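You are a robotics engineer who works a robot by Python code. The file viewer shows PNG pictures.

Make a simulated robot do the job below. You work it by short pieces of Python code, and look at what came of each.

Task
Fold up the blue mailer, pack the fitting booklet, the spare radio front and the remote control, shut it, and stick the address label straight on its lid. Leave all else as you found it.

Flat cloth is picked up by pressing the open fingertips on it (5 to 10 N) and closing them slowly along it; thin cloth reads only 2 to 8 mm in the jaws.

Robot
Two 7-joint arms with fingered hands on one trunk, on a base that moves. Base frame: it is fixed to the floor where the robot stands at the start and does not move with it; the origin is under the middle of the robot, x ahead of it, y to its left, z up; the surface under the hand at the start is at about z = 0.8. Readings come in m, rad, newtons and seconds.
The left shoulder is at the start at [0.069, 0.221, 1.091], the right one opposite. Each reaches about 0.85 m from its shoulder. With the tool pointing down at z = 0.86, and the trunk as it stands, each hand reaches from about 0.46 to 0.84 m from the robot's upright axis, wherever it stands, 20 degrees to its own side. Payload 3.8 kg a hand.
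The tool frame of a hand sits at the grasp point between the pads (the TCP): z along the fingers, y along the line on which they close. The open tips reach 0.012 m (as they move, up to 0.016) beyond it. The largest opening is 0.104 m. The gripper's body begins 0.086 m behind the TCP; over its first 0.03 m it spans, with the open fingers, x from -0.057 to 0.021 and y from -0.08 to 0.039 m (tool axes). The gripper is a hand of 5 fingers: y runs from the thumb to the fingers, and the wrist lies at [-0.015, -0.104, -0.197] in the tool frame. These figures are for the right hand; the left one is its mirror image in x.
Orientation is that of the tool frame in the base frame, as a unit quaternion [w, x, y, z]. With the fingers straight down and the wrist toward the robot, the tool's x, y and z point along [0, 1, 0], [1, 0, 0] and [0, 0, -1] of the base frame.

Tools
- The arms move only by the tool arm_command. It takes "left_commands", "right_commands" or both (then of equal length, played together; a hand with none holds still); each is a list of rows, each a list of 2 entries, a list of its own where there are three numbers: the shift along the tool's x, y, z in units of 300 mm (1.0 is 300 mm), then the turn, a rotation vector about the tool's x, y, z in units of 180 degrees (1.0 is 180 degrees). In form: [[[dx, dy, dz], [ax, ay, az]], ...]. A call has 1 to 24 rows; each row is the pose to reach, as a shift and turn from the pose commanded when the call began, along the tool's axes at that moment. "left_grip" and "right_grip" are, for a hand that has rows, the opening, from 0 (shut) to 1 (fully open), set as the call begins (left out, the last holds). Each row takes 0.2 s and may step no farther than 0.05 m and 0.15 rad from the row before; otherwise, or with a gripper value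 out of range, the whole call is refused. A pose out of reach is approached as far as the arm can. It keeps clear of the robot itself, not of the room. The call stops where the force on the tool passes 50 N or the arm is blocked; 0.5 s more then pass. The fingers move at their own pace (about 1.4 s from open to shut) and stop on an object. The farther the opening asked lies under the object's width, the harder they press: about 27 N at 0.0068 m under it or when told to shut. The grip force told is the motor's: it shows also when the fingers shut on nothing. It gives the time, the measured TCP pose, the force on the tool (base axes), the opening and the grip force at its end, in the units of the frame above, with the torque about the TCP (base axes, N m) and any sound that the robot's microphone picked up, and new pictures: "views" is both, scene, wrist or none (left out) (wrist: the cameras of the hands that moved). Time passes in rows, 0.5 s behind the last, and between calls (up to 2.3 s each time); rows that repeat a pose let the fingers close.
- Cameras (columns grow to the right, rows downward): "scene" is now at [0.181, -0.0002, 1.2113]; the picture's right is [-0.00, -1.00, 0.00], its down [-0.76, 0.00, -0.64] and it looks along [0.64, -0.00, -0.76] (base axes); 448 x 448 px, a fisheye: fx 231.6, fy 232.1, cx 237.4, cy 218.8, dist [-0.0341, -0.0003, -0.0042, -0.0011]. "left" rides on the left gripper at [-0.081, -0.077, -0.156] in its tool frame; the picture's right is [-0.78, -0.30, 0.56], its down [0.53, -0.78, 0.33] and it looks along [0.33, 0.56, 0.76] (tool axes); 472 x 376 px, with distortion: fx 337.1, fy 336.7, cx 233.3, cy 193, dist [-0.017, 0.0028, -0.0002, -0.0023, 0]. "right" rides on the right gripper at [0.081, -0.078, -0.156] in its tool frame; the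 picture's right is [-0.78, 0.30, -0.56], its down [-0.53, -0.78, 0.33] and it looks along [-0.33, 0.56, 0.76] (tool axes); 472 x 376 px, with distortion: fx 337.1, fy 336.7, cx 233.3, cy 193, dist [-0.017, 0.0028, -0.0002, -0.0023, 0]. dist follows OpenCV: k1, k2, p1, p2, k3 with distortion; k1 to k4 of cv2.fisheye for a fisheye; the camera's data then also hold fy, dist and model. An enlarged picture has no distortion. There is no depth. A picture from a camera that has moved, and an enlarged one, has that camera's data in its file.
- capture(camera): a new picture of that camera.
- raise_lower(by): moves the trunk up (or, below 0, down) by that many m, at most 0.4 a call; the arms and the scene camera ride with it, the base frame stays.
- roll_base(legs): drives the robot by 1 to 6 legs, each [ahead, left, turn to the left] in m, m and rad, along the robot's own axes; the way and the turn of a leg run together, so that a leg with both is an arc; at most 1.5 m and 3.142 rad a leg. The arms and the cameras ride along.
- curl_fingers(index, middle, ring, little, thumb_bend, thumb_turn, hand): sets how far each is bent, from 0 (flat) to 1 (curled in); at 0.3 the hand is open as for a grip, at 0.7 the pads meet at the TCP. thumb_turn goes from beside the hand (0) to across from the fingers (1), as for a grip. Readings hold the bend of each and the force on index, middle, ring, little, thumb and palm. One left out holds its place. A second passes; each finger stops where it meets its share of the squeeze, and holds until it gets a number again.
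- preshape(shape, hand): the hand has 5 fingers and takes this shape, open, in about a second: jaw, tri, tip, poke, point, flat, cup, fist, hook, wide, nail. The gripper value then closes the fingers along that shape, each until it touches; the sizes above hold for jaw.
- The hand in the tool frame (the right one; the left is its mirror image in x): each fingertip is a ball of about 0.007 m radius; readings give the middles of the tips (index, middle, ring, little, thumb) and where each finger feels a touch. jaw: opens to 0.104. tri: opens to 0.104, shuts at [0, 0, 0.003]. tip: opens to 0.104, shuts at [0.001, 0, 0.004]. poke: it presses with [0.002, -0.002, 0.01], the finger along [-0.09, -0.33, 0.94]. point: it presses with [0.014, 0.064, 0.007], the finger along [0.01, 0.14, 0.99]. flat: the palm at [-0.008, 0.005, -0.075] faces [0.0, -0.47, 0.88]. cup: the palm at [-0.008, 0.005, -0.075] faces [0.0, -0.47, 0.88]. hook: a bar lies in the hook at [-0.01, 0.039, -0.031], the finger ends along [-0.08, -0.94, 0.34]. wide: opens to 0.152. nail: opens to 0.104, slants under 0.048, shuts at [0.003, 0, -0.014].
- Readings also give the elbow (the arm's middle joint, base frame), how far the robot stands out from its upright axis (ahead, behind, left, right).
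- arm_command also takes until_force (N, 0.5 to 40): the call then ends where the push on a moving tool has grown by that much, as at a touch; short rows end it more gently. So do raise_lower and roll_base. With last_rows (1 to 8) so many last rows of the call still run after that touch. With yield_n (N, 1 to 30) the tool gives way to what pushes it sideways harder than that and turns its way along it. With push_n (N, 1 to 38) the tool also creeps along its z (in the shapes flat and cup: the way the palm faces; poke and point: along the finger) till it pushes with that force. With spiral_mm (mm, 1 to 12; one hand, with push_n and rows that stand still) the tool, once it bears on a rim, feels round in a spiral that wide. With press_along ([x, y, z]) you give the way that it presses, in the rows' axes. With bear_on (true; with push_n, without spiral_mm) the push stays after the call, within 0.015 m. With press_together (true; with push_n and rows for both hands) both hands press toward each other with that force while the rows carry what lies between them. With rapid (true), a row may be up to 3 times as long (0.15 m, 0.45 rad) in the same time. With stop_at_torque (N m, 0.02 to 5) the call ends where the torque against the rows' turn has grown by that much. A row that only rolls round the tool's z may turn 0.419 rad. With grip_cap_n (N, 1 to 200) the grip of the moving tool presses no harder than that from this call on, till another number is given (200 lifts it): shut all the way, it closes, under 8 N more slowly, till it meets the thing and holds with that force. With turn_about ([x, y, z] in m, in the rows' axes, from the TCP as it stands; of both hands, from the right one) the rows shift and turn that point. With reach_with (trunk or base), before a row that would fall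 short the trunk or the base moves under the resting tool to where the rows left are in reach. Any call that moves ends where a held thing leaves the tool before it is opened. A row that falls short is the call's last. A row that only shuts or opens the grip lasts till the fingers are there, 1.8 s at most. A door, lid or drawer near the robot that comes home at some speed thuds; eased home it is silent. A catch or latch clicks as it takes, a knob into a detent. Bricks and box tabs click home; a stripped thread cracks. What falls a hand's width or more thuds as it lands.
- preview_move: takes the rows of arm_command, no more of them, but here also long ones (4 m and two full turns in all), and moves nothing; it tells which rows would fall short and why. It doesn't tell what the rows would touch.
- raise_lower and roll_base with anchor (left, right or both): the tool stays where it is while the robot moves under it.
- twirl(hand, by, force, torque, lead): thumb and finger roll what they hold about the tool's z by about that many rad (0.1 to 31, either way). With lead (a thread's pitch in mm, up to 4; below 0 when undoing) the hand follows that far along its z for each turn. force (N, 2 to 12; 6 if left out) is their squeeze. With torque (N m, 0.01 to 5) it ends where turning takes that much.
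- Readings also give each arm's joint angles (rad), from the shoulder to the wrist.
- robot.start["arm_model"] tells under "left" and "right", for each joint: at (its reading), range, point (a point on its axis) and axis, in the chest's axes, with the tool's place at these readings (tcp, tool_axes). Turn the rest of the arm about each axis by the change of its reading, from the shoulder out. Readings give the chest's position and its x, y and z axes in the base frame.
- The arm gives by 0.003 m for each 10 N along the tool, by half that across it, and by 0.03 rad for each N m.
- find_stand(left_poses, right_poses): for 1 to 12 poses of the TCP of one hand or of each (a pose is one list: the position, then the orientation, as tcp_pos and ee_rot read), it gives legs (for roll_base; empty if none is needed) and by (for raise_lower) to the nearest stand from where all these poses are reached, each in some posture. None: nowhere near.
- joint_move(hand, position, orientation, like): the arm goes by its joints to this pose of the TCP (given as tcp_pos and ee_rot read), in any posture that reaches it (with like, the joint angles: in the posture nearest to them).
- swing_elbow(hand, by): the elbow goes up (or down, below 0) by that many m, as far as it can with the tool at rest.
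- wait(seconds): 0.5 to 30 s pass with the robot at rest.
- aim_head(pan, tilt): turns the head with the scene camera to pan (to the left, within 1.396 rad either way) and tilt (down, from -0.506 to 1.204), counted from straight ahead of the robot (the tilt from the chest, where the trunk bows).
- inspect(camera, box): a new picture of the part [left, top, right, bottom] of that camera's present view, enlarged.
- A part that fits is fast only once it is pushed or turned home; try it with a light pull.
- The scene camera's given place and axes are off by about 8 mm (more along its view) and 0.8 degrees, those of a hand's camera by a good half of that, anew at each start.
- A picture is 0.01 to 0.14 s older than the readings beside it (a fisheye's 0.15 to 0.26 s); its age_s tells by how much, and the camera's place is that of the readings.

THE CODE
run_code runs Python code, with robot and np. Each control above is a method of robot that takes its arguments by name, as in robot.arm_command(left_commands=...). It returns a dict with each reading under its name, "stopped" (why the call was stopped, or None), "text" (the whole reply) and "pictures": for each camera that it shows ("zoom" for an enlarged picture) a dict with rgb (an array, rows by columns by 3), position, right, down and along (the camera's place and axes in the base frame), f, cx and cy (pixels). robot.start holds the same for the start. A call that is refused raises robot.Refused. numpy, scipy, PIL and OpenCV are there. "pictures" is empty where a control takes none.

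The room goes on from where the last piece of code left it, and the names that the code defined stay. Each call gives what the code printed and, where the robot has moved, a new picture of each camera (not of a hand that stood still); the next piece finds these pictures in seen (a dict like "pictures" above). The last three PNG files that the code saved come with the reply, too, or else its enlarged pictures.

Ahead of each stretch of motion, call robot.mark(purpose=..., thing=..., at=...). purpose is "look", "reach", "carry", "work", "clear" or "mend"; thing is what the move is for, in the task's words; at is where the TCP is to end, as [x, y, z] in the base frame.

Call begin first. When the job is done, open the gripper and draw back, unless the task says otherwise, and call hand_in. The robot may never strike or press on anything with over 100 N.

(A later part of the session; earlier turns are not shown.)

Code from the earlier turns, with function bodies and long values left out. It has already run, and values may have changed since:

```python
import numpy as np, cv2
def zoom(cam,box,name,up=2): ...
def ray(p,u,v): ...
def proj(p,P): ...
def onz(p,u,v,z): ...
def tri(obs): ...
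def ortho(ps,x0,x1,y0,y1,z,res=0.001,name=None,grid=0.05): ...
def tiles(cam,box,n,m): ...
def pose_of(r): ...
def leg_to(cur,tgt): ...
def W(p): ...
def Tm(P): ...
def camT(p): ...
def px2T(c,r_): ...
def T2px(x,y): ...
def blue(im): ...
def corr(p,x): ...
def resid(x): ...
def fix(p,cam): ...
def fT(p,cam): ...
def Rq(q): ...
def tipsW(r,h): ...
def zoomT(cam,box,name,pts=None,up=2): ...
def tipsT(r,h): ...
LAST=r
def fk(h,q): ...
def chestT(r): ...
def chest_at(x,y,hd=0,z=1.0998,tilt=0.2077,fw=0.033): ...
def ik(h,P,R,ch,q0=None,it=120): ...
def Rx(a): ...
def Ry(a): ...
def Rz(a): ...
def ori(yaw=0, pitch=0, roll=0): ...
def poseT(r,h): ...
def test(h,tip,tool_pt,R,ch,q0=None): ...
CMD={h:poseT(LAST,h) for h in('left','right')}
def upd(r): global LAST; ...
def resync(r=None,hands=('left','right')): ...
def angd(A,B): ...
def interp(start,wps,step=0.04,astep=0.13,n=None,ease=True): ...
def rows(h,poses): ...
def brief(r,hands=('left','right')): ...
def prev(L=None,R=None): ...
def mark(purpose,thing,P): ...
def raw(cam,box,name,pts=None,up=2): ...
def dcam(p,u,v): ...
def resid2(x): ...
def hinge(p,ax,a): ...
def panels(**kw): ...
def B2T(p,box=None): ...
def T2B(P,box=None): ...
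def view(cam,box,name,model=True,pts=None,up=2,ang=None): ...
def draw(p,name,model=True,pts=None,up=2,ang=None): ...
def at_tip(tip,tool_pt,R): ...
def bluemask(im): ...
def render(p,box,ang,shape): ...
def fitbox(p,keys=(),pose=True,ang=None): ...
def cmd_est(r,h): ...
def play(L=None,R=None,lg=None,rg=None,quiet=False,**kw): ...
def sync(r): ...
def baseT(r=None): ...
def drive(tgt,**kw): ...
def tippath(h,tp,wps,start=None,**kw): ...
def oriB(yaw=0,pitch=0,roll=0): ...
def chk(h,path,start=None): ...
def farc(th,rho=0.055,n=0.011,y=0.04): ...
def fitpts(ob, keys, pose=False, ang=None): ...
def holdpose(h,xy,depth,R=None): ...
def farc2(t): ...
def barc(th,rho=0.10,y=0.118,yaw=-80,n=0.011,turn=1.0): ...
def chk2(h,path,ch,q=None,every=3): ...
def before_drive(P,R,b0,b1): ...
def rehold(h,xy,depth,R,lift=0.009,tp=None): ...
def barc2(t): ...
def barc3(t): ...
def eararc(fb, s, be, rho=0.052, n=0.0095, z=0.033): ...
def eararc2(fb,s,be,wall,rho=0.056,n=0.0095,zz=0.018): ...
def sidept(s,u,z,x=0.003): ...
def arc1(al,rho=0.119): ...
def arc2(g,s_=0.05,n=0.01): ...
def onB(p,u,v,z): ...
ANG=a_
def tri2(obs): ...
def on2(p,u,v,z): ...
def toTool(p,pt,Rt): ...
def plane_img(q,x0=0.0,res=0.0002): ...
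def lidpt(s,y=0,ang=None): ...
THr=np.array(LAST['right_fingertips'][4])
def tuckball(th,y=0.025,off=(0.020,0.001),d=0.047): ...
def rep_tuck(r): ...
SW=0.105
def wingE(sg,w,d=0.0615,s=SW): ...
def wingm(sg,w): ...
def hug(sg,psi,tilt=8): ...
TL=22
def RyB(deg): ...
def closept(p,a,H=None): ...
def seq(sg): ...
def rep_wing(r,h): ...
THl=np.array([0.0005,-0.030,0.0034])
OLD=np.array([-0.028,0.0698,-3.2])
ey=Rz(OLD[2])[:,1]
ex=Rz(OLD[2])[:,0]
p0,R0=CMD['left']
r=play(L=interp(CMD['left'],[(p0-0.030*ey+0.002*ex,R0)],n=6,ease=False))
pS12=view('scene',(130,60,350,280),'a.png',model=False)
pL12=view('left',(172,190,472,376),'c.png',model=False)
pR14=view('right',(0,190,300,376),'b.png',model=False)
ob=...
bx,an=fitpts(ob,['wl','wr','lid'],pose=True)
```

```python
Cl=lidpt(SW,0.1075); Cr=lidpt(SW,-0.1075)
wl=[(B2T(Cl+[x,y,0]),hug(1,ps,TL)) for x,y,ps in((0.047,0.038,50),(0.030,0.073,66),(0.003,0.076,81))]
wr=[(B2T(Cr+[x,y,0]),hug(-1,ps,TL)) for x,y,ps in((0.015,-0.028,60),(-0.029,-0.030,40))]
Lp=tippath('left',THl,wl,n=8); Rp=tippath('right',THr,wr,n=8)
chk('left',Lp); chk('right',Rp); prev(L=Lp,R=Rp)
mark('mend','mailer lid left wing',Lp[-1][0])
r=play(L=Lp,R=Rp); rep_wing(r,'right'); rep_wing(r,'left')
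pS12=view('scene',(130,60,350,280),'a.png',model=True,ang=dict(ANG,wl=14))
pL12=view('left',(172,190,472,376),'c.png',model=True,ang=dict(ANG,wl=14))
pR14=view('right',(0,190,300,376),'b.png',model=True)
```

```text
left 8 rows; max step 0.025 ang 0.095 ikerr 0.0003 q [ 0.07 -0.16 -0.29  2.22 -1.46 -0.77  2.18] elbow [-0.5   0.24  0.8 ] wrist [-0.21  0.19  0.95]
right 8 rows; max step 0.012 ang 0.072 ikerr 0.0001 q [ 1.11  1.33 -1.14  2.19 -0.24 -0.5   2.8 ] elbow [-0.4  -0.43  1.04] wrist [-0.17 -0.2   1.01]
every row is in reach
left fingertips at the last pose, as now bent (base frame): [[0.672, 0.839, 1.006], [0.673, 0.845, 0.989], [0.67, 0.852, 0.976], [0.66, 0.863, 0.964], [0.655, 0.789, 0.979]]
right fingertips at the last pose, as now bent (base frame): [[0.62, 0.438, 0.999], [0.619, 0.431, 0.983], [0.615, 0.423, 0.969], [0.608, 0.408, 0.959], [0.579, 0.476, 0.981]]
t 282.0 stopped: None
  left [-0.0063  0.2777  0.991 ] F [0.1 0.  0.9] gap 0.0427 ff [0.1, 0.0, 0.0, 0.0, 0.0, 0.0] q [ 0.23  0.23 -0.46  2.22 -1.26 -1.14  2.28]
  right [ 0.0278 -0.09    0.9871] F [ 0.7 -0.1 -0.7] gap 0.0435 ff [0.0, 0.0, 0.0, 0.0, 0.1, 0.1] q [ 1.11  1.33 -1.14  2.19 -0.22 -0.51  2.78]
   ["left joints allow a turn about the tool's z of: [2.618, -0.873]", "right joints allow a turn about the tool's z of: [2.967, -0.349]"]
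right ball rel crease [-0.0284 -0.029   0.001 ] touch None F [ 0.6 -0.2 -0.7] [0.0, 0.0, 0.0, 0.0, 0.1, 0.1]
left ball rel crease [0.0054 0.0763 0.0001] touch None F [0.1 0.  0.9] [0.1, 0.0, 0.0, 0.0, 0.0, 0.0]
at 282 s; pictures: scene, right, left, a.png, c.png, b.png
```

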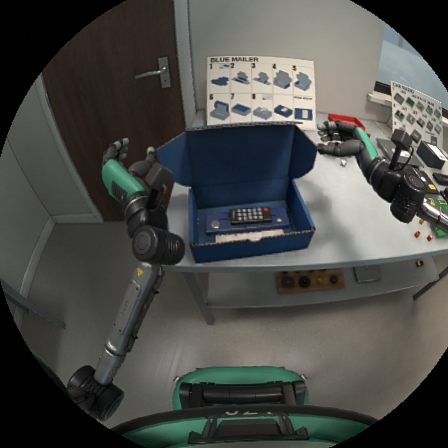

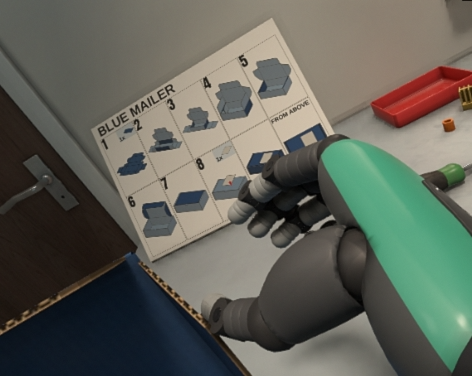

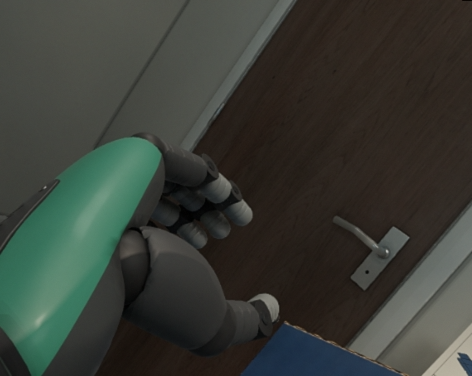

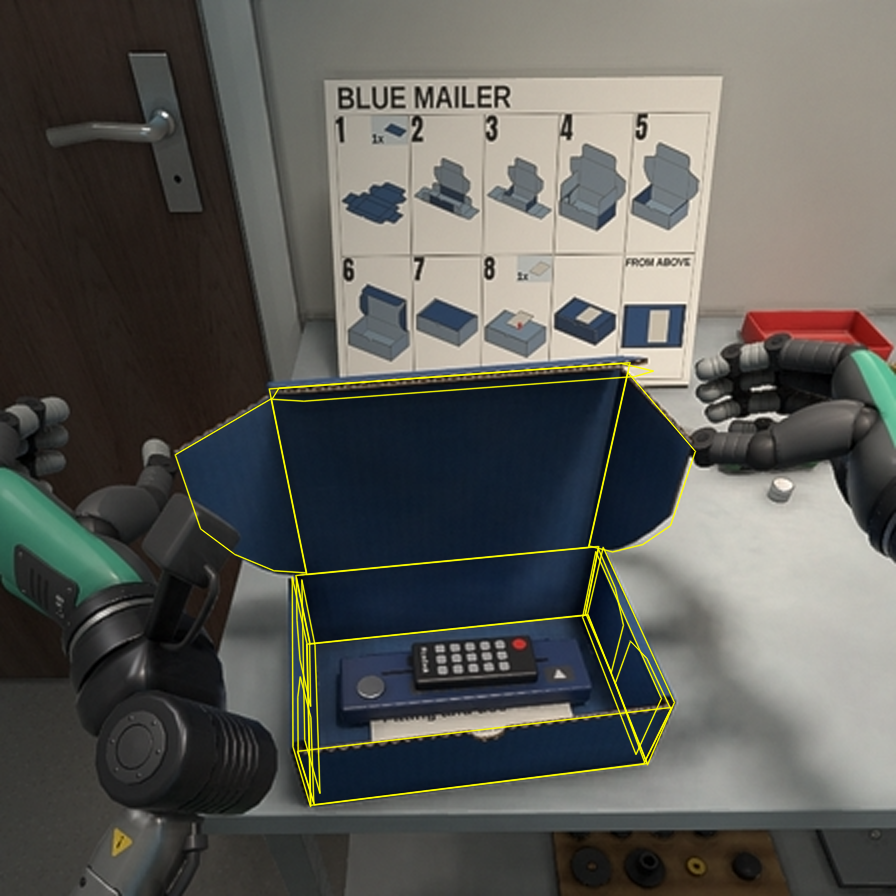

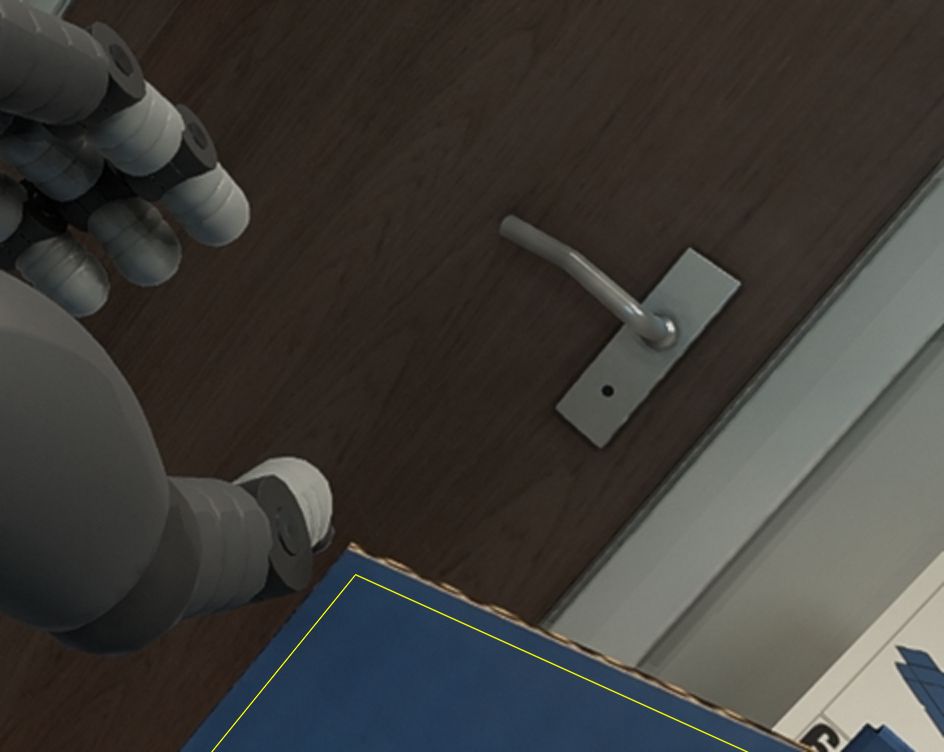

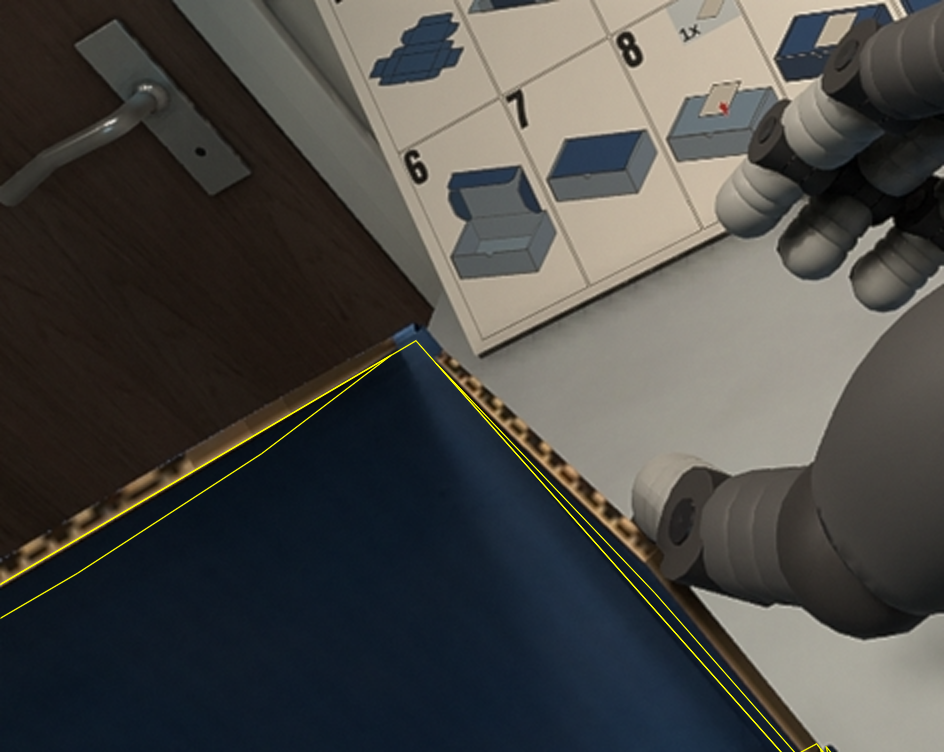

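```python
ob=[(pS12,175,452,'wl',4),(pS12,695,449,'wr',4),(pL12,350,548,'wl',4),(pR14,417,328,'lid',3),(pR14,655,566,'wr',4),(pS12,269,384,'lid',2)]
bx,an=fitpts(ob,['wl','wr','lid']); print(an); ANG.update(an)
Xl,e=tri2([(pS12,175,452),(pL12,350,548)]); Cl=lidpt(SW,0.1075); Cr=lidpt(SW,-0.1075); print(T2B(Xl)-Cl,e, wingE(1,ANG['wl'])-Cl); rep_wing(r,'left')
Lw=hug(1,81,TL); Rw=hug(-1,40,TL)
x0=wingE(1,14)[0]
def lb(w):
    E=wingE(1,w); E[0]=x0+0.75*(E[0]-x0); return E+[0.017,0.0095,0]
wl=[(B2T(lb(w)),Lw) for w in(18,28,38,48,58)]
wr=[(B2T(wingE(-1,w,0.038)+0.009*wingm(-1,w)),Rw) for w in(68,78,88)]
Lp=tippath('left',THl,wl,n=7,ease=False); Rp=tippath('right',THr,wr,n=5,ease=False)
mark('work','mailer lid left wing',at_tip(B2T(wingE(1,97,0.04)),THl,Lw)[0])
r=play(L=Lp,R=Rp); rep_wing(r,'right'); rep_wing(r,'left')
pS12=view('scene',(130,60,350,280),'a.png',model=True,ang=dict(ANG,wl=58,wr=88))
pL12=view('left',(172,190,472,376),'c.png',model=True,ang=dict(ANG,wl=58,wr=88))
pR14=view('right',(0,190,300,376),'b.png',model=True,ang=dict(ANG,wl=58,wr=88))
```

```text
res [0.6 1.2 3.3 0.8 0.7 1.2]
{'f': 87, 'b': 87, 'lid': 3.2, 'wl': 12.9, 'bl': 90, 'fl': 90, 'sl': 90, 'pl': 90, 'il': 90, 'br': 90, 'fr': 90, 'sr': 90, 'pr': 90, 'ir': 90, 'tuck': 68, 'wr': 61.4}
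[-0.0164  0.0609  0.0127] [0.0017, 0.0017] [-0.0137  0.0599  0.    ]
left ball rel crease [0.0036 0.0763 0.0001] touch None F [0.1 0.  0.9] [0.1, 0.0, 0.0, 0.0, 0.0, 0.0]
t 283.9 stopped: None
  left [-0.0309  0.2414  0.9912] F [-1.7  2.3  1.5] gap 0.0427 ff [0.0, 0.1, 0.1, 0.0, 3.1, 0.0] q [ 0.24  0.23 -0.6   2.24 -1.34 -1.26  2.27]
  right [ 0.0193 -0.0712  0.9864] F [ 0.6 -2.2  0. ] gap 0.0439 ff [0.1, 0.1, 0.0, 0.0, 2.5, 0.1] q [ 1.11  1.3  -1.14  2.24 -0.2  -0.58  2.75]
   ["left joints allow a turn about the tool's z of: [2.618, -0.873]", "right joints allow a turn about the tool's z of: [2.793, -0.349]", 'left_touch: [-, -, -, -, [-0.003, -0.0404, -0.0065]]', 'right_touch: [-, -, -, -, [0.0032, -0.0332, 0.0123]]']
right ball rel crease [-0.0364 -0.0099 -0.0008] touch [-0.0324 -0.0003 -0.0011] F [ 0.3 -2.3  0. ] [0.1, 0.1, 0.0, 0.0, 2.5, 0.1]
left ball rel crease [-0.0259  0.043   0.0017] touch [-0.0369  0.0342  0.0004] F [-1.4  2.5  1.5] [0.0, 0.1, 0.1, 0.0, 3.1, 0.0]
at 284 s; pictures: scene, right, left, a.png, c.png, b.png
```

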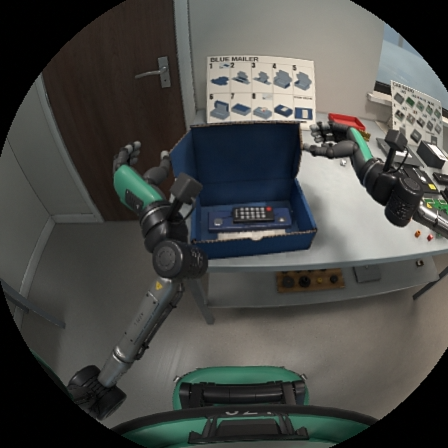

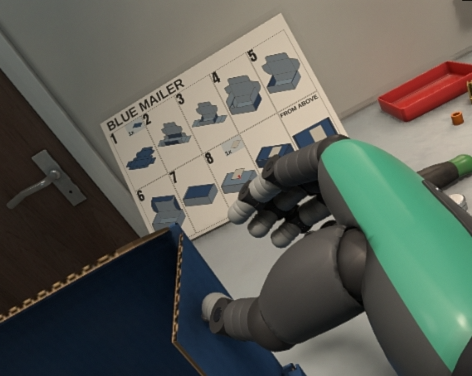

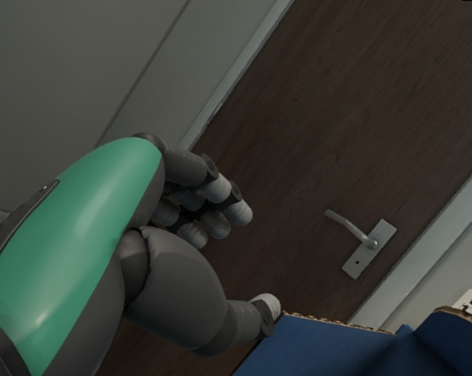

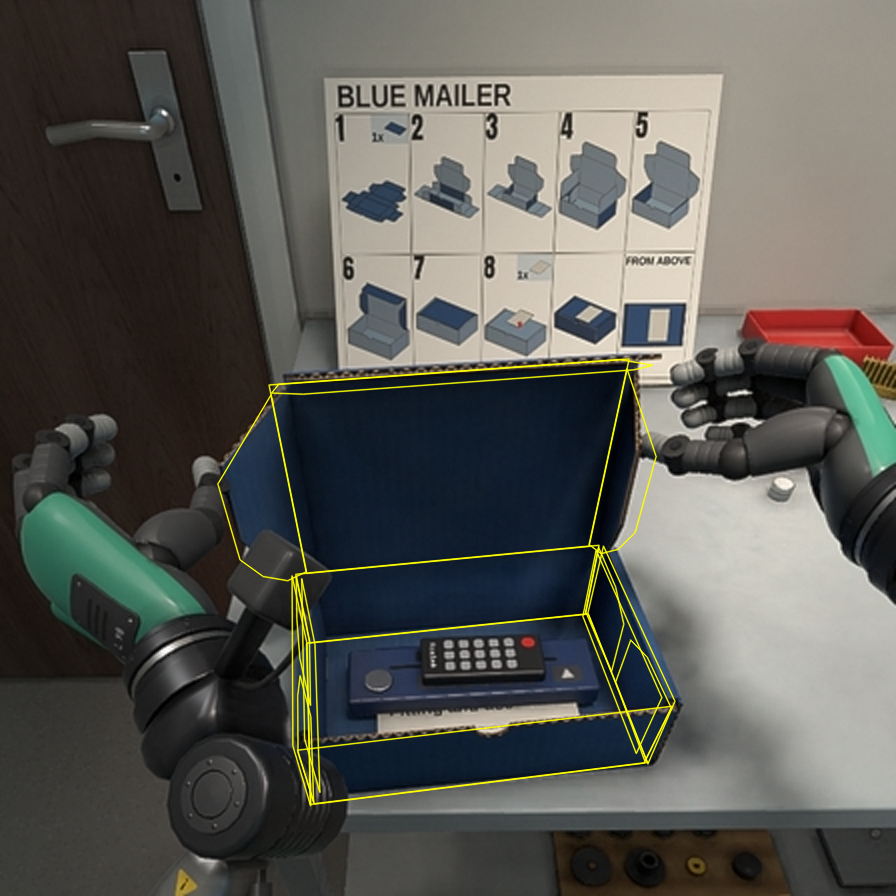

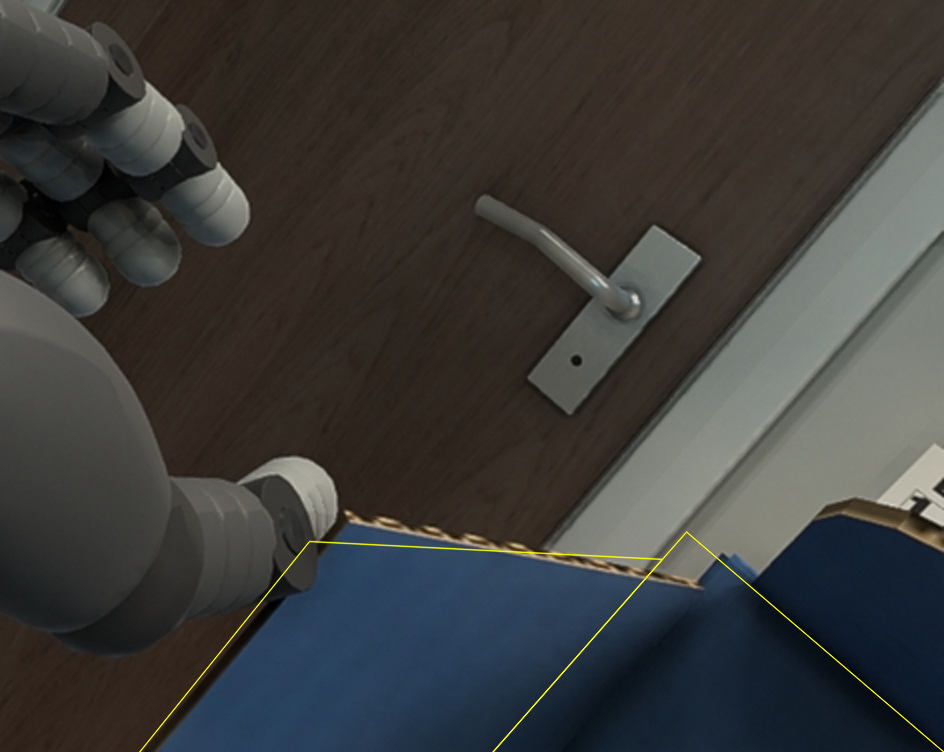

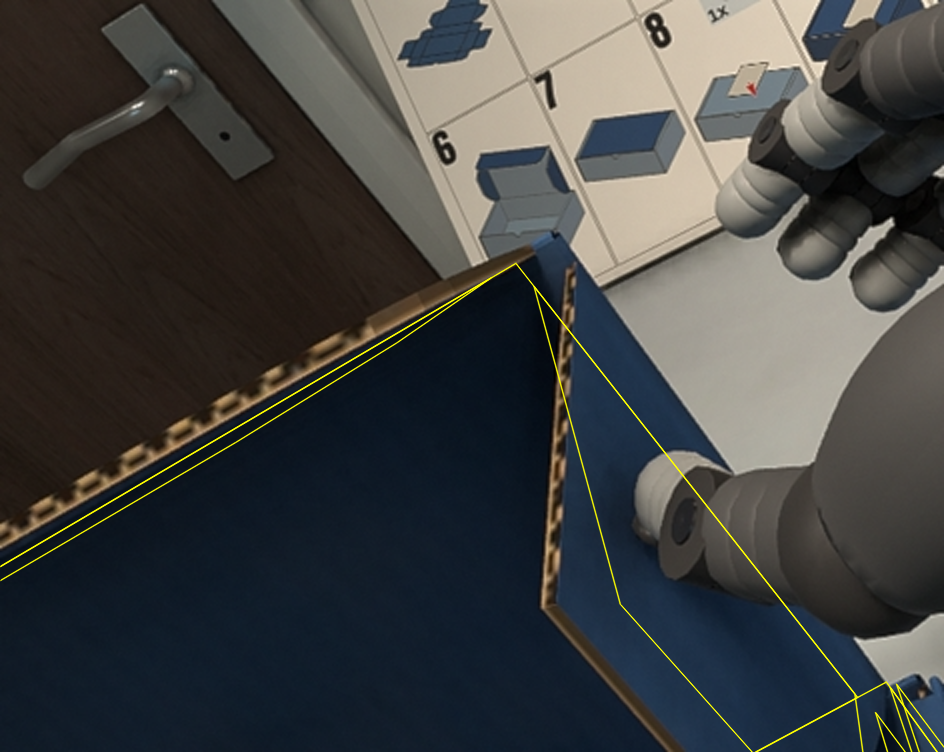

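```python
ob=[(pS12,222,473,'wl',4),(pS12,641,446,'wr',4),(pL12,345,515,'wl',4),(pR14,556,236,'lid',3),(pR14,547,605,'wr',4),(pS12,283,375,'lid',2),(pL12,725,557,'lid',2),(pS12,658,762,'base',0),(pS12,681,703,'sr',1)]
bx,an=fitpts(ob,['wl','wr','lid'],pose=True); print(bx,an); BOX=np.array(bx); ANG.update(an)
rep_wing(r,'right'); rep_wing(r,'left')
draw(pS12,'a.png'); draw(pL12,'c.png'); draw(pR14,'b.png')
```

```text
res [2.1 2.1 2.  1.4 1.6 2.  1.  2.  1.9]
[-0.0608  0.0506  6.8624] {'f': 87, 'b': 87, 'lid': 0.7, 'wl': 51.3, 'bl': 90, 'fl': 90, 'sl': 90, 'pl': 90, 'il': 90, 'br': 90, 'fr': 90, 'sr': 90, 'pr': 90, 'ir': 90, 'tuck': 68, 'wr': 103.0}
right ball rel crease [-0.039  -0.003  -0.0007] touch [-0.0352  0.0066 -0.001 ] F [ 0.3 -2.3  0. ] [0.1, 0.1, 0.0, 0.0, 2.5, 0.1]
left ball rel crease [-0.0315  0.05    0.0018] touch [-0.0424  0.0411  0.0005] F [-1.4  2.5  1.5] [0.0, 0.1, 0.1, 0.0, 3.1, 0.0]
at 284 s; pictures: a.png, c.png, b.png
```

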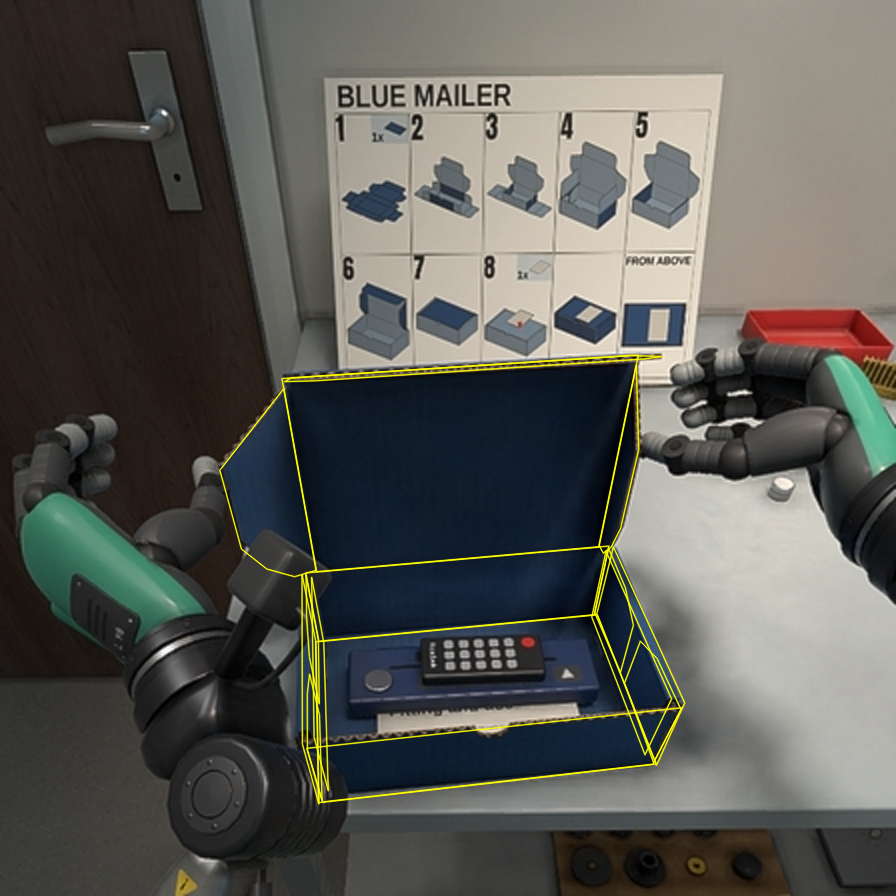

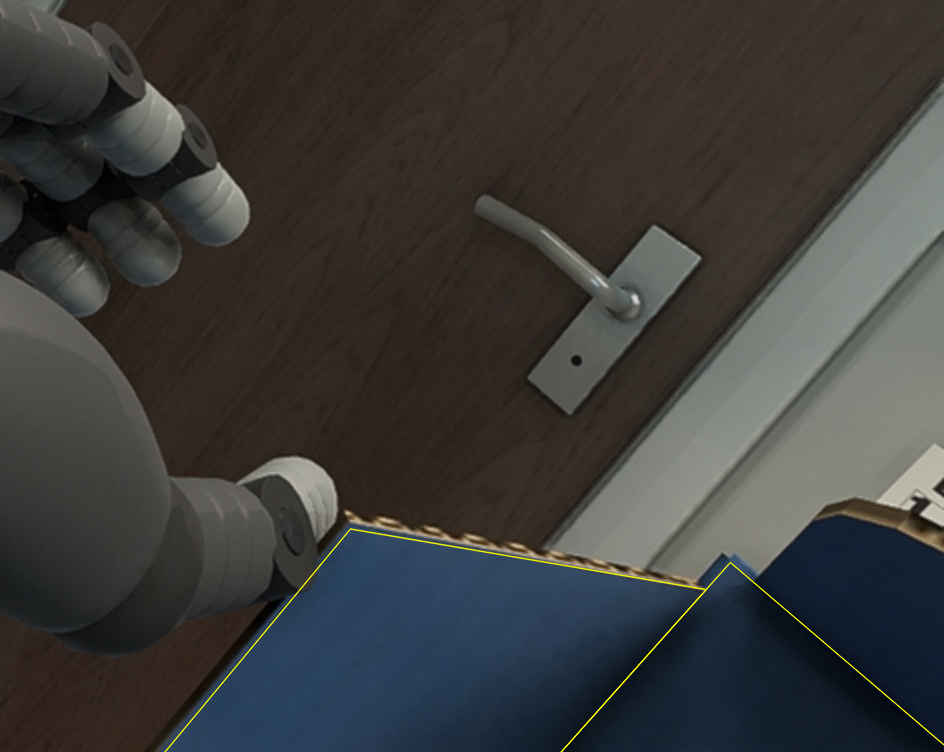

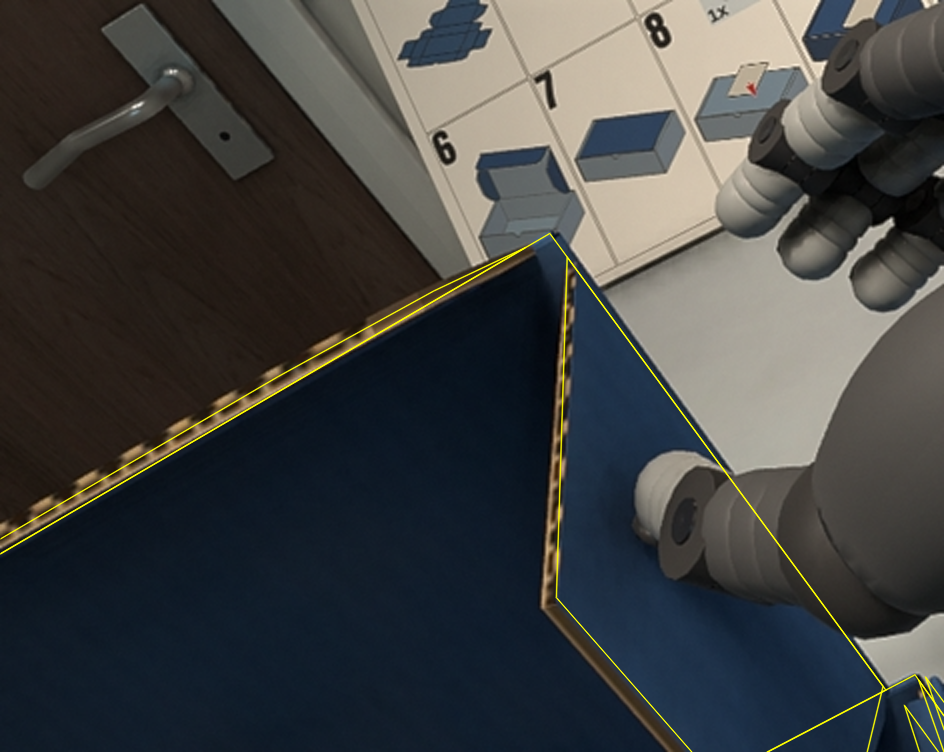

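```python
Cl=lidpt(SW,0.1075); Cr=lidpt(SW,-0.1075)
wl=[(B2T(Cl+[x,y,0]),hug(1,ps,TL)) for x,y,ps in((-0.038,0.0385,80),(-0.042,0.025,77),(-0.0425,0.0125,66),(-0.0425,0.0035,45))]
wr=[(B2T(Cr+[-0.035,-0.004,0]),hug(-1,35,TL))]
Lp=tippath('left',THl,wl,n=8,ease=False); Rp=tippath('right',THr,wr,n=8,ease=False)
chk('left',Lp); prev(L=Lp,R=Rp)
r=play(L=Lp,R=Rp); rep_wing(r,'right'); rep_wing(r,'left')
ANG.update(wl=97,wr=101)
pS12=view('scene',(130,60,350,280),'a.png',model=True)
pL12=view('left',(172,190,472,376),'c.png',model=True)
pR14=view('right',(0,190,300,376),'b.png',model=True)
```

```text
left 8 rows; max step 0.023 ang 0.081 ikerr 0.0001 q [ 0.27  0.5  -0.41  2.42 -0.41 -0.99  1.96] elbow [-0.45  0.42  0.83] wrist [-0.24  0.23  1.  ]
every row is in reach
left fingertips at the last pose, as now bent (base frame): [[0.653, 0.745, 1.0], [0.654, 0.752, 0.983], [0.652, 0.76, 0.97], [0.648, 0.776, 0.96], [0.606, 0.715, 0.98]]
right fingertips at the last pose, as now bent (base frame): [[0.625, 0.46, 0.997], [0.623, 0.453, 0.981], [0.62, 0.445, 0.968], [0.613, 0.429, 0.957], [0.58, 0.495, 0.98]]
t 286.1 stopped: None
  left [-0.0168  0.1904  0.9892] F [-0.4  1.9 -0.2] gap 0.0431 ff [0.0, 0.1, 0.1, 0.0, 2.1, 0.1] q [ 0.28  0.49 -0.42  2.42 -0.41 -1.    1.96]
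  right [ 0.0254 -0.0702  0.9871] F [-0.2 -1.   0.9] gap 0.0437 ff [0.1, 0.0, 0.0, 0.0, 1.2, 0.0] q [ 1.15  1.3  -1.15  2.18 -0.11 -0.45  2.69]
   ["left joints allow a turn about the tool's z of: [5.585, -1.396]", "right joints allow a turn about the tool's z of: [2.793, -0.349]", 'left_touch: [-, -, -, -, [-0.0028, -0.0333, 0.0124]]', 'right_touch: [-, -, -, -, [0.0035, -0.0323, 0.0115]]']
right ball rel crease [-0.0345 -0.0044  0.0007] touch [-0.0311  0.0045  0.001 ] F [-0.4 -1.   0.9] [0.1, 0.0, 0.0, 0.0, 1.2, 0.0]
left ball rel crease [-0.0407  0.0057  0.0022] touch [-0.0368 -0.005   0.0008] F [-0.2  1.9 -0.2] [0.0, 0.1, 0.1, 0.0, 2.1, 0.1]
at 286 s; pictures: scene, right, left, a.png, c.png, b.png
```

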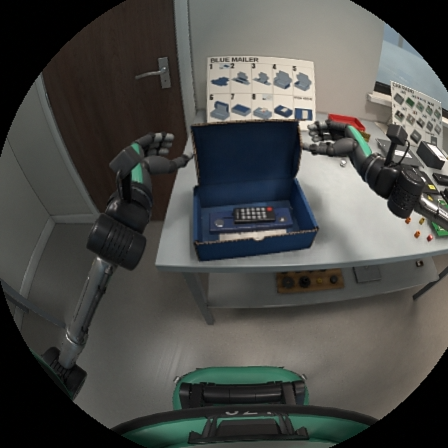

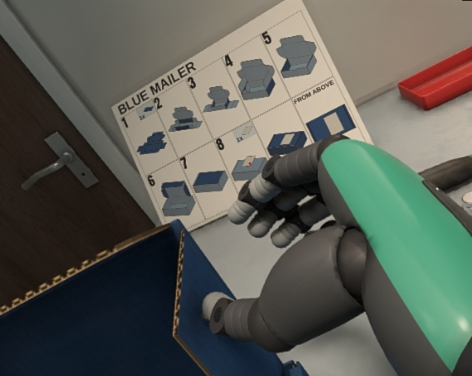

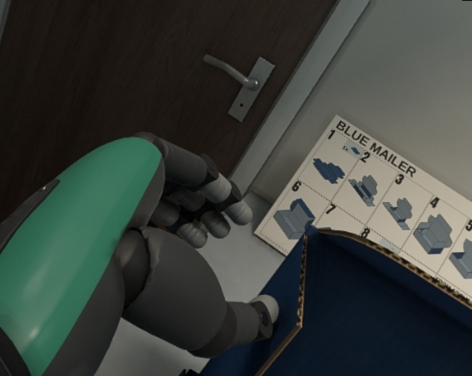

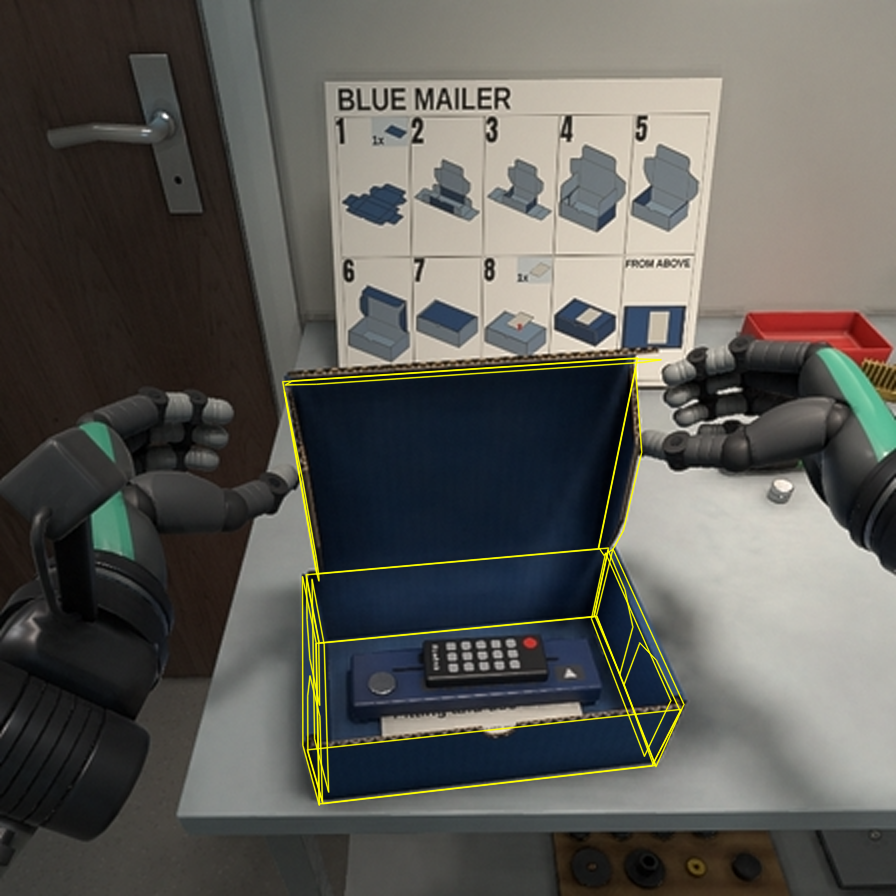

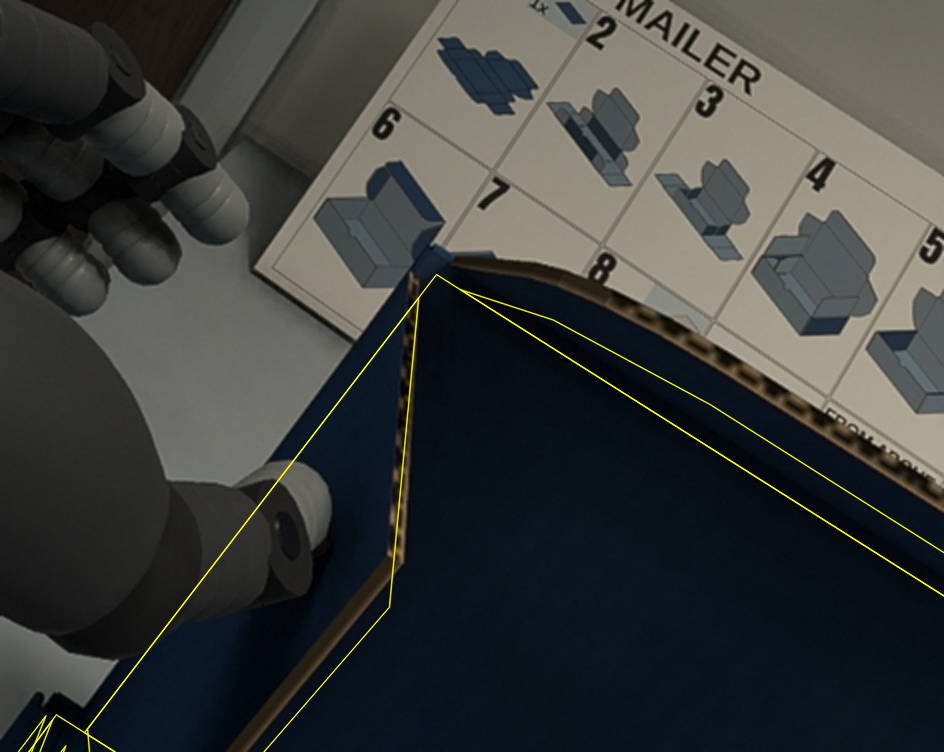

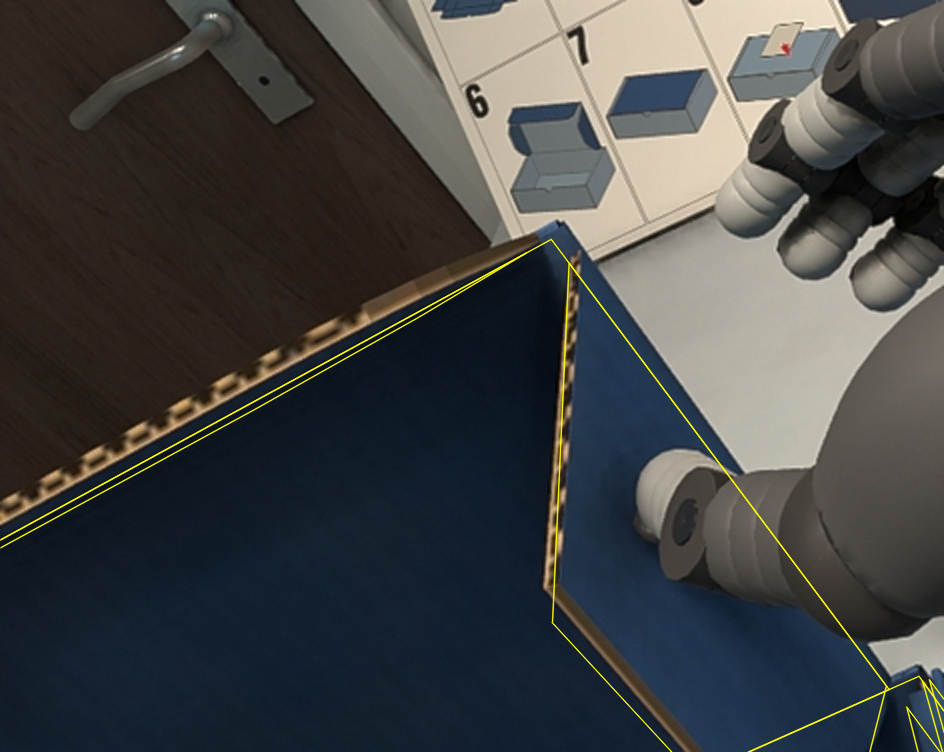

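```python
ob=[(pL12,397,562,'wl',4),(pR14,560,224,'lid',3),(pR14,548,587,'wr',4),(pS12,284,378,'lid',2),(pL12,437,250,'lid',2),(pS12,657,764,'base',0),(pS12,320,803,'base',1),(pS12,685,703,'sr',1)]
bx,an=fitpts(ob,['wl','wr','lid'],pose=True); print(bx,an); BOX=np.array(bx); ANG.update(an)
rep_wing(r,'right'); rep_wing(r,'left')
Cl=lidpt(SW,0.1075); Cr=lidpt(SW,-0.1075)
TH2=np.array([0,-0.0258,0.003]); PS=-22; TL2=16
bL=Cl+[-0.039,0.003,0.003]; bR=Cr+[-0.039,-0.003,0.003]
def hugpath(h,THo,b):
    sg=1 if h=='left' else -1
    p,R=CMD[h]; st=(p+R@THo-R@TH2,R)
    return tippath(h,TH2,[(B2T(b),hug(sg,15,TL)),(B2T(b),hug(sg,PS,TL2))],start=st,n=11)
Lp=hugpath('left',THl,bL); Rp=hugpath('right',THr,bR)
for h,P in(('left',Lp),('right',Rp)):
    tp=np.array([[0.006,0.0245,0.004],[-0.011,0.0245,0.004],[-0.0275,0.0245,0.0],[-0.043,0.026,-0.012]])*([-1,1,1] if h=='left' else 1)
    print(np.round(T2B(P[-1][0]+tp@P[-1][1].T)-(Cl if h=='left' else Cr),4))
chk2('right',Rp,chestT(LAST),every=2); chk2('left',Lp,chestT(LAST),every=5)
H0=np.array([0.0745,0,0.071])
def closepose(P,a,H=H0): return (B2T(closept(T2B(P[0]),a,H)),RyB(a)@P[1])
prev(L=Lp+[closepose(Lp[-1],a) for a in range(7,60,7)],R=Rp+[closepose(Rp[-1],a) for a in range(7,60,7)])
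```

```text
res [0.9 0.9 1.1 1.  2.6 0.9 0.2 0.5]
[-0.0603  0.05    6.8737] {'f': 87, 'b': 87, 'lid': -1.9, 'wl': 95.7, 'bl': 90, 'fl': 90, 'sl': 90, 'pl': 90, 'il': 90, 'br': 90, 'fr': 90, 'sr': 90, 'pr': 90, 'ir': 90, 'tuck': 68, 'wr': 101.5}
right ball rel crease [-0.0397 -0.0037  0.001 ] touch [-0.0363  0.0051  0.0013] F [-0.4 -1.   0.9] [0.1, 0.0, 0.0, 0.0, 1.2, 0.0]
left ball rel crease [-0.0458  0.0064  0.0025] touch [-0.042  -0.0044  0.0011] F [-0.2  1.9 -0.2] [0.0, 0.1, 0.1, 0.0, 2.1, 0.1]
[[ 0.0073 -0.0177  0.0033]
 [ 0.0073 -0.013  -0.013 ]
 [ 0.0088 -0.0049 -0.0279]
 [ 0.0146  0.0096 -0.0398]]
[[ 0.0073  0.0177  0.0033]
 [ 0.0073  0.013  -0.013 ]
 [ 0.0088  0.0049 -0.0279]
 [ 0.0146 -0.0096 -0.0398]]
0 e 0.0001 [ 1.18  1.31 -1.17  2.17 -0.06 -0.4   2.65] elb [-0.39 -0.43  0.24] wr [-0.13 -0.23  0.21] cam [-0.08 -0.18  0.29]
2 e 0.0003 [ 1.62  1.31 -1.59  2.04  0.47 -0.12  2.25] elb [-0.38 -0.43  0.27] wr [-0.1  -0.26  0.22] cam [-0.06 -0.2   0.3 ]
4 e 0.0002 [ 2.32  1.12 -2.39  1.87  0.62  0.24  2.31] elb [-0.34 -0.41  0.34] wr [-0.06 -0.29  0.23] cam [-0.03 -0.22  0.31]
6 e 0.0002 [ 2.37  0.95 -2.53  1.67  0.57  0.56  2.48] elb [-0.31 -0.39  0.37] wr [-0.02 -0.31  0.23] cam [ 0.   -0.24  0.31]
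8 e 0.0002 [ 2.29  0.8  -2.54  1.45  0.53  0.86  2.59] elb [-0.27 -0.36  0.37] wr [ 0.02 -0.32  0.23] cam [ 0.04 -0.25  0.31]
10 e 0.0001 [ 2.21  0.7  -2.52  1.28  0.52  1.07  2.65] elb [-0.25 -0.34  0.36] wr [ 0.05 -0.32  0.22] cam [ 0.06 -0.25  0.3 ]
0 e 0.0001 [ 0.29  0.53 -0.4   2.42 -0.33 -0.98  1.94] elb [-0.34  0.42  0.03] wr [-0.15  0.21  0.2 ] cam [-0.1   0.16  0.28]
5 e 0.0002 [ 0.64  1.   -0.47  2.16  0.91 -0.57  1.55] elb [-0.28  0.52  0.15] wr [-0.06  0.29  0.23] cam [-0.02  0.22  0.31]
10 e 0.0001 [ 0.9   0.85 -0.58  1.7   1.97 -0.88  0.58] elb [-0.23  0.48  0.15] wr [0.05 0.32 0.22] cam [0.06 0.25 0.3 ]
every row is in reach
left fingertips at the last pose, as now bent (base frame): [[0.562, 0.698, 0.954], [0.577, 0.701, 0.944], [0.59, 0.707, 0.938], [0.606, 0.719, 0.938], [0.535, 0.726, 0.909]]
right fingertips at the last pose, as now bent (base frame): [[0.535, 0.526, 0.955], [0.547, 0.519, 0.946], [0.559, 0.51, 0.939], [0.571, 0.493, 0.937], [0.5, 0.507, 0.91]]
at 286 s; pictures: scene
```

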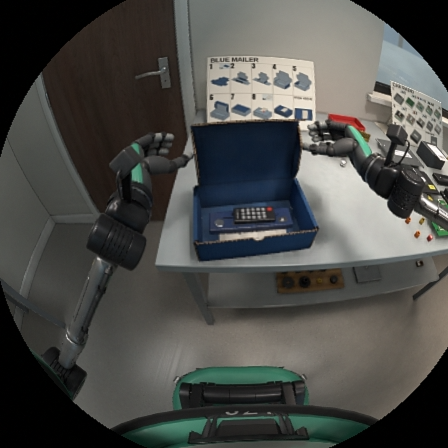

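```python
mark('work','mailer lid',Rp[-1][0])
r=robot.swing_elbow(hand='right',by=-0.10); upd(r); brief(r,('right',)); rep_wing(r,'right')
chk2('right',Rp,chestT(LAST),every=2)
r=play(L=Lp,R=Rp,lg=0.335,rg=0.228); rep_wing(r,'right'); rep_wing(r,'left')
for h in('left','right'): print(np.round(T2B(tipsT(r,h))-(Cl if h=='left' else Cr),4))
pS12=view('scene',(130,60,350,280),'a.png',model=True)
pL12=view('left',(72,130,372,376),'c.png',model=True)
pR14=view('right',(100,130,400,376),'b.png',model=True)
```

```text
t 287.9 stopped: None
  right [ 0.0253 -0.0703  0.9869] F [-0.6 -1.   0.3] gap 0.0427 ff [0.0, 0.0, 0.0, 0.0, 1.6, 0.0] q [ 0.5   1.02 -0.4   2.18  0.34 -0.49  1.95]
   ['left_touch: [-, -, -, -, [-0.0042, -0.0341, 0.013]]', 'right_touch: [-, -, -, -, [0.0043, -0.0343, 0.0121]]']
right ball rel crease [-0.0391 -0.0029  0.0012] touch [-0.0377  0.0068  0.0013] F [-0.7 -0.9  0.3] [0.0, 0.0, 0.0, 0.0, 1.6, 0.0]
0 e 0.0002 [ 0.54  1.06 -0.44  2.17  0.41 -0.46  1.92] elb [-0.4  -0.4   0.15] wr [-0.13 -0.23  0.21] cam [-0.08 -0.18  0.29]
2 e 0.0002 [ 0.97  1.23 -0.87  2.04  1.05 -0.26  1.52] elb [-0.38 -0.42  0.22] wr [-0.1  -0.26  0.22] cam [-0.06 -0.2   0.3 ]
4 e 0.0002 [ 1.1   1.17 -0.93  1.87  1.97 -0.39  0.64] elb [-0.36 -0.42  0.22] wr [-0.06 -0.29  0.23] cam [-0.03 -0.22  0.31]
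6 e 0.0002 [ 1.08  1.04 -0.84  1.67  2.19 -0.69  0.39] elb [-0.34 -0.4   0.2 ] wr [-0.02 -0.31  0.23] cam [ 0.   -0.24  0.31]
8 e 0.0002 [ 1.15  0.89 -0.83  1.45  2.28 -0.98  0.28] elb [-0.3  -0.38  0.19] wr [ 0.02 -0.32  0.23] cam [ 0.04 -0.25  0.31]
10 e 0.0001 [ 1.22  0.79 -0.85  1.28  2.32 -1.17  0.22] elb [-0.27 -0.36  0.19] wr [ 0.05 -0.32  0.22] cam [ 0.06 -0.25  0.3 ]
t 290.6 stopped: None
  left [0.0009 0.1626 0.9803] F [-1.   1.8 -0.5] gap 0.0331 ff [0.0, 0.0, 0.0, 0.0, 1.5, 0.0] q [ 0.88  0.83 -0.55  1.7   1.96 -0.89  0.58]
  right [ 0.0253 -0.0434  0.9805] F [ 1.6 -1.6 -0.1] gap 0.0342 ff [1.1, 0.8, 0.0, 0.0, 1.4, 0.1] q [ 1.19  0.78 -0.8   1.28  2.28 -1.18  0.24]
   ["left joints allow a turn about the tool's z of: [1.92, -2.094]", "right joints allow a turn about the tool's z of: [1.745, -1.222]", 'left_touch: [-, -, -, -, [-0.0031, -0.025, 0.0102]]', 'right_touch: [[0.006, 0.0197, 0.0061], [-0.0102, 0.0192, 0.0061], -, -, [0.002, -0.0217, 0.0083]]']
right ball rel crease [-0.0393 -0.0025  0.0033] touch [-0.0366  0.0046  0.0038] F [ 1.4 -1.8 -0.1] [1.1, 0.8, 0.0, 0.0, 1.4, 0.1]
left ball rel crease [-0.038   0.0038  0.0036] touch [-0.0399 -0.0039  0.0045] F [-0.8  1.9 -0.5] [0.0, 0.0, 0.0, 0.0, 1.5, 0.0]
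[[ 0.0087 -0.0173  0.0041]
 [ 0.0085 -0.0119 -0.012 ]
 [ 0.0099 -0.0046 -0.0271]
 [ 0.0172  0.0092 -0.0381]
 [-0.038   0.0038  0.0036]]
[[ 0.0085  0.0189  0.0038]
 [ 0.0081  0.0149 -0.0128]
 [ 0.0103  0.0065 -0.0266]
 [ 0.0154 -0.0081 -0.0383]
 [-0.0393 -0.0025  0.0033]]
at 291 s; pictures: scene, right, left, a.png, c.png, b.png
```

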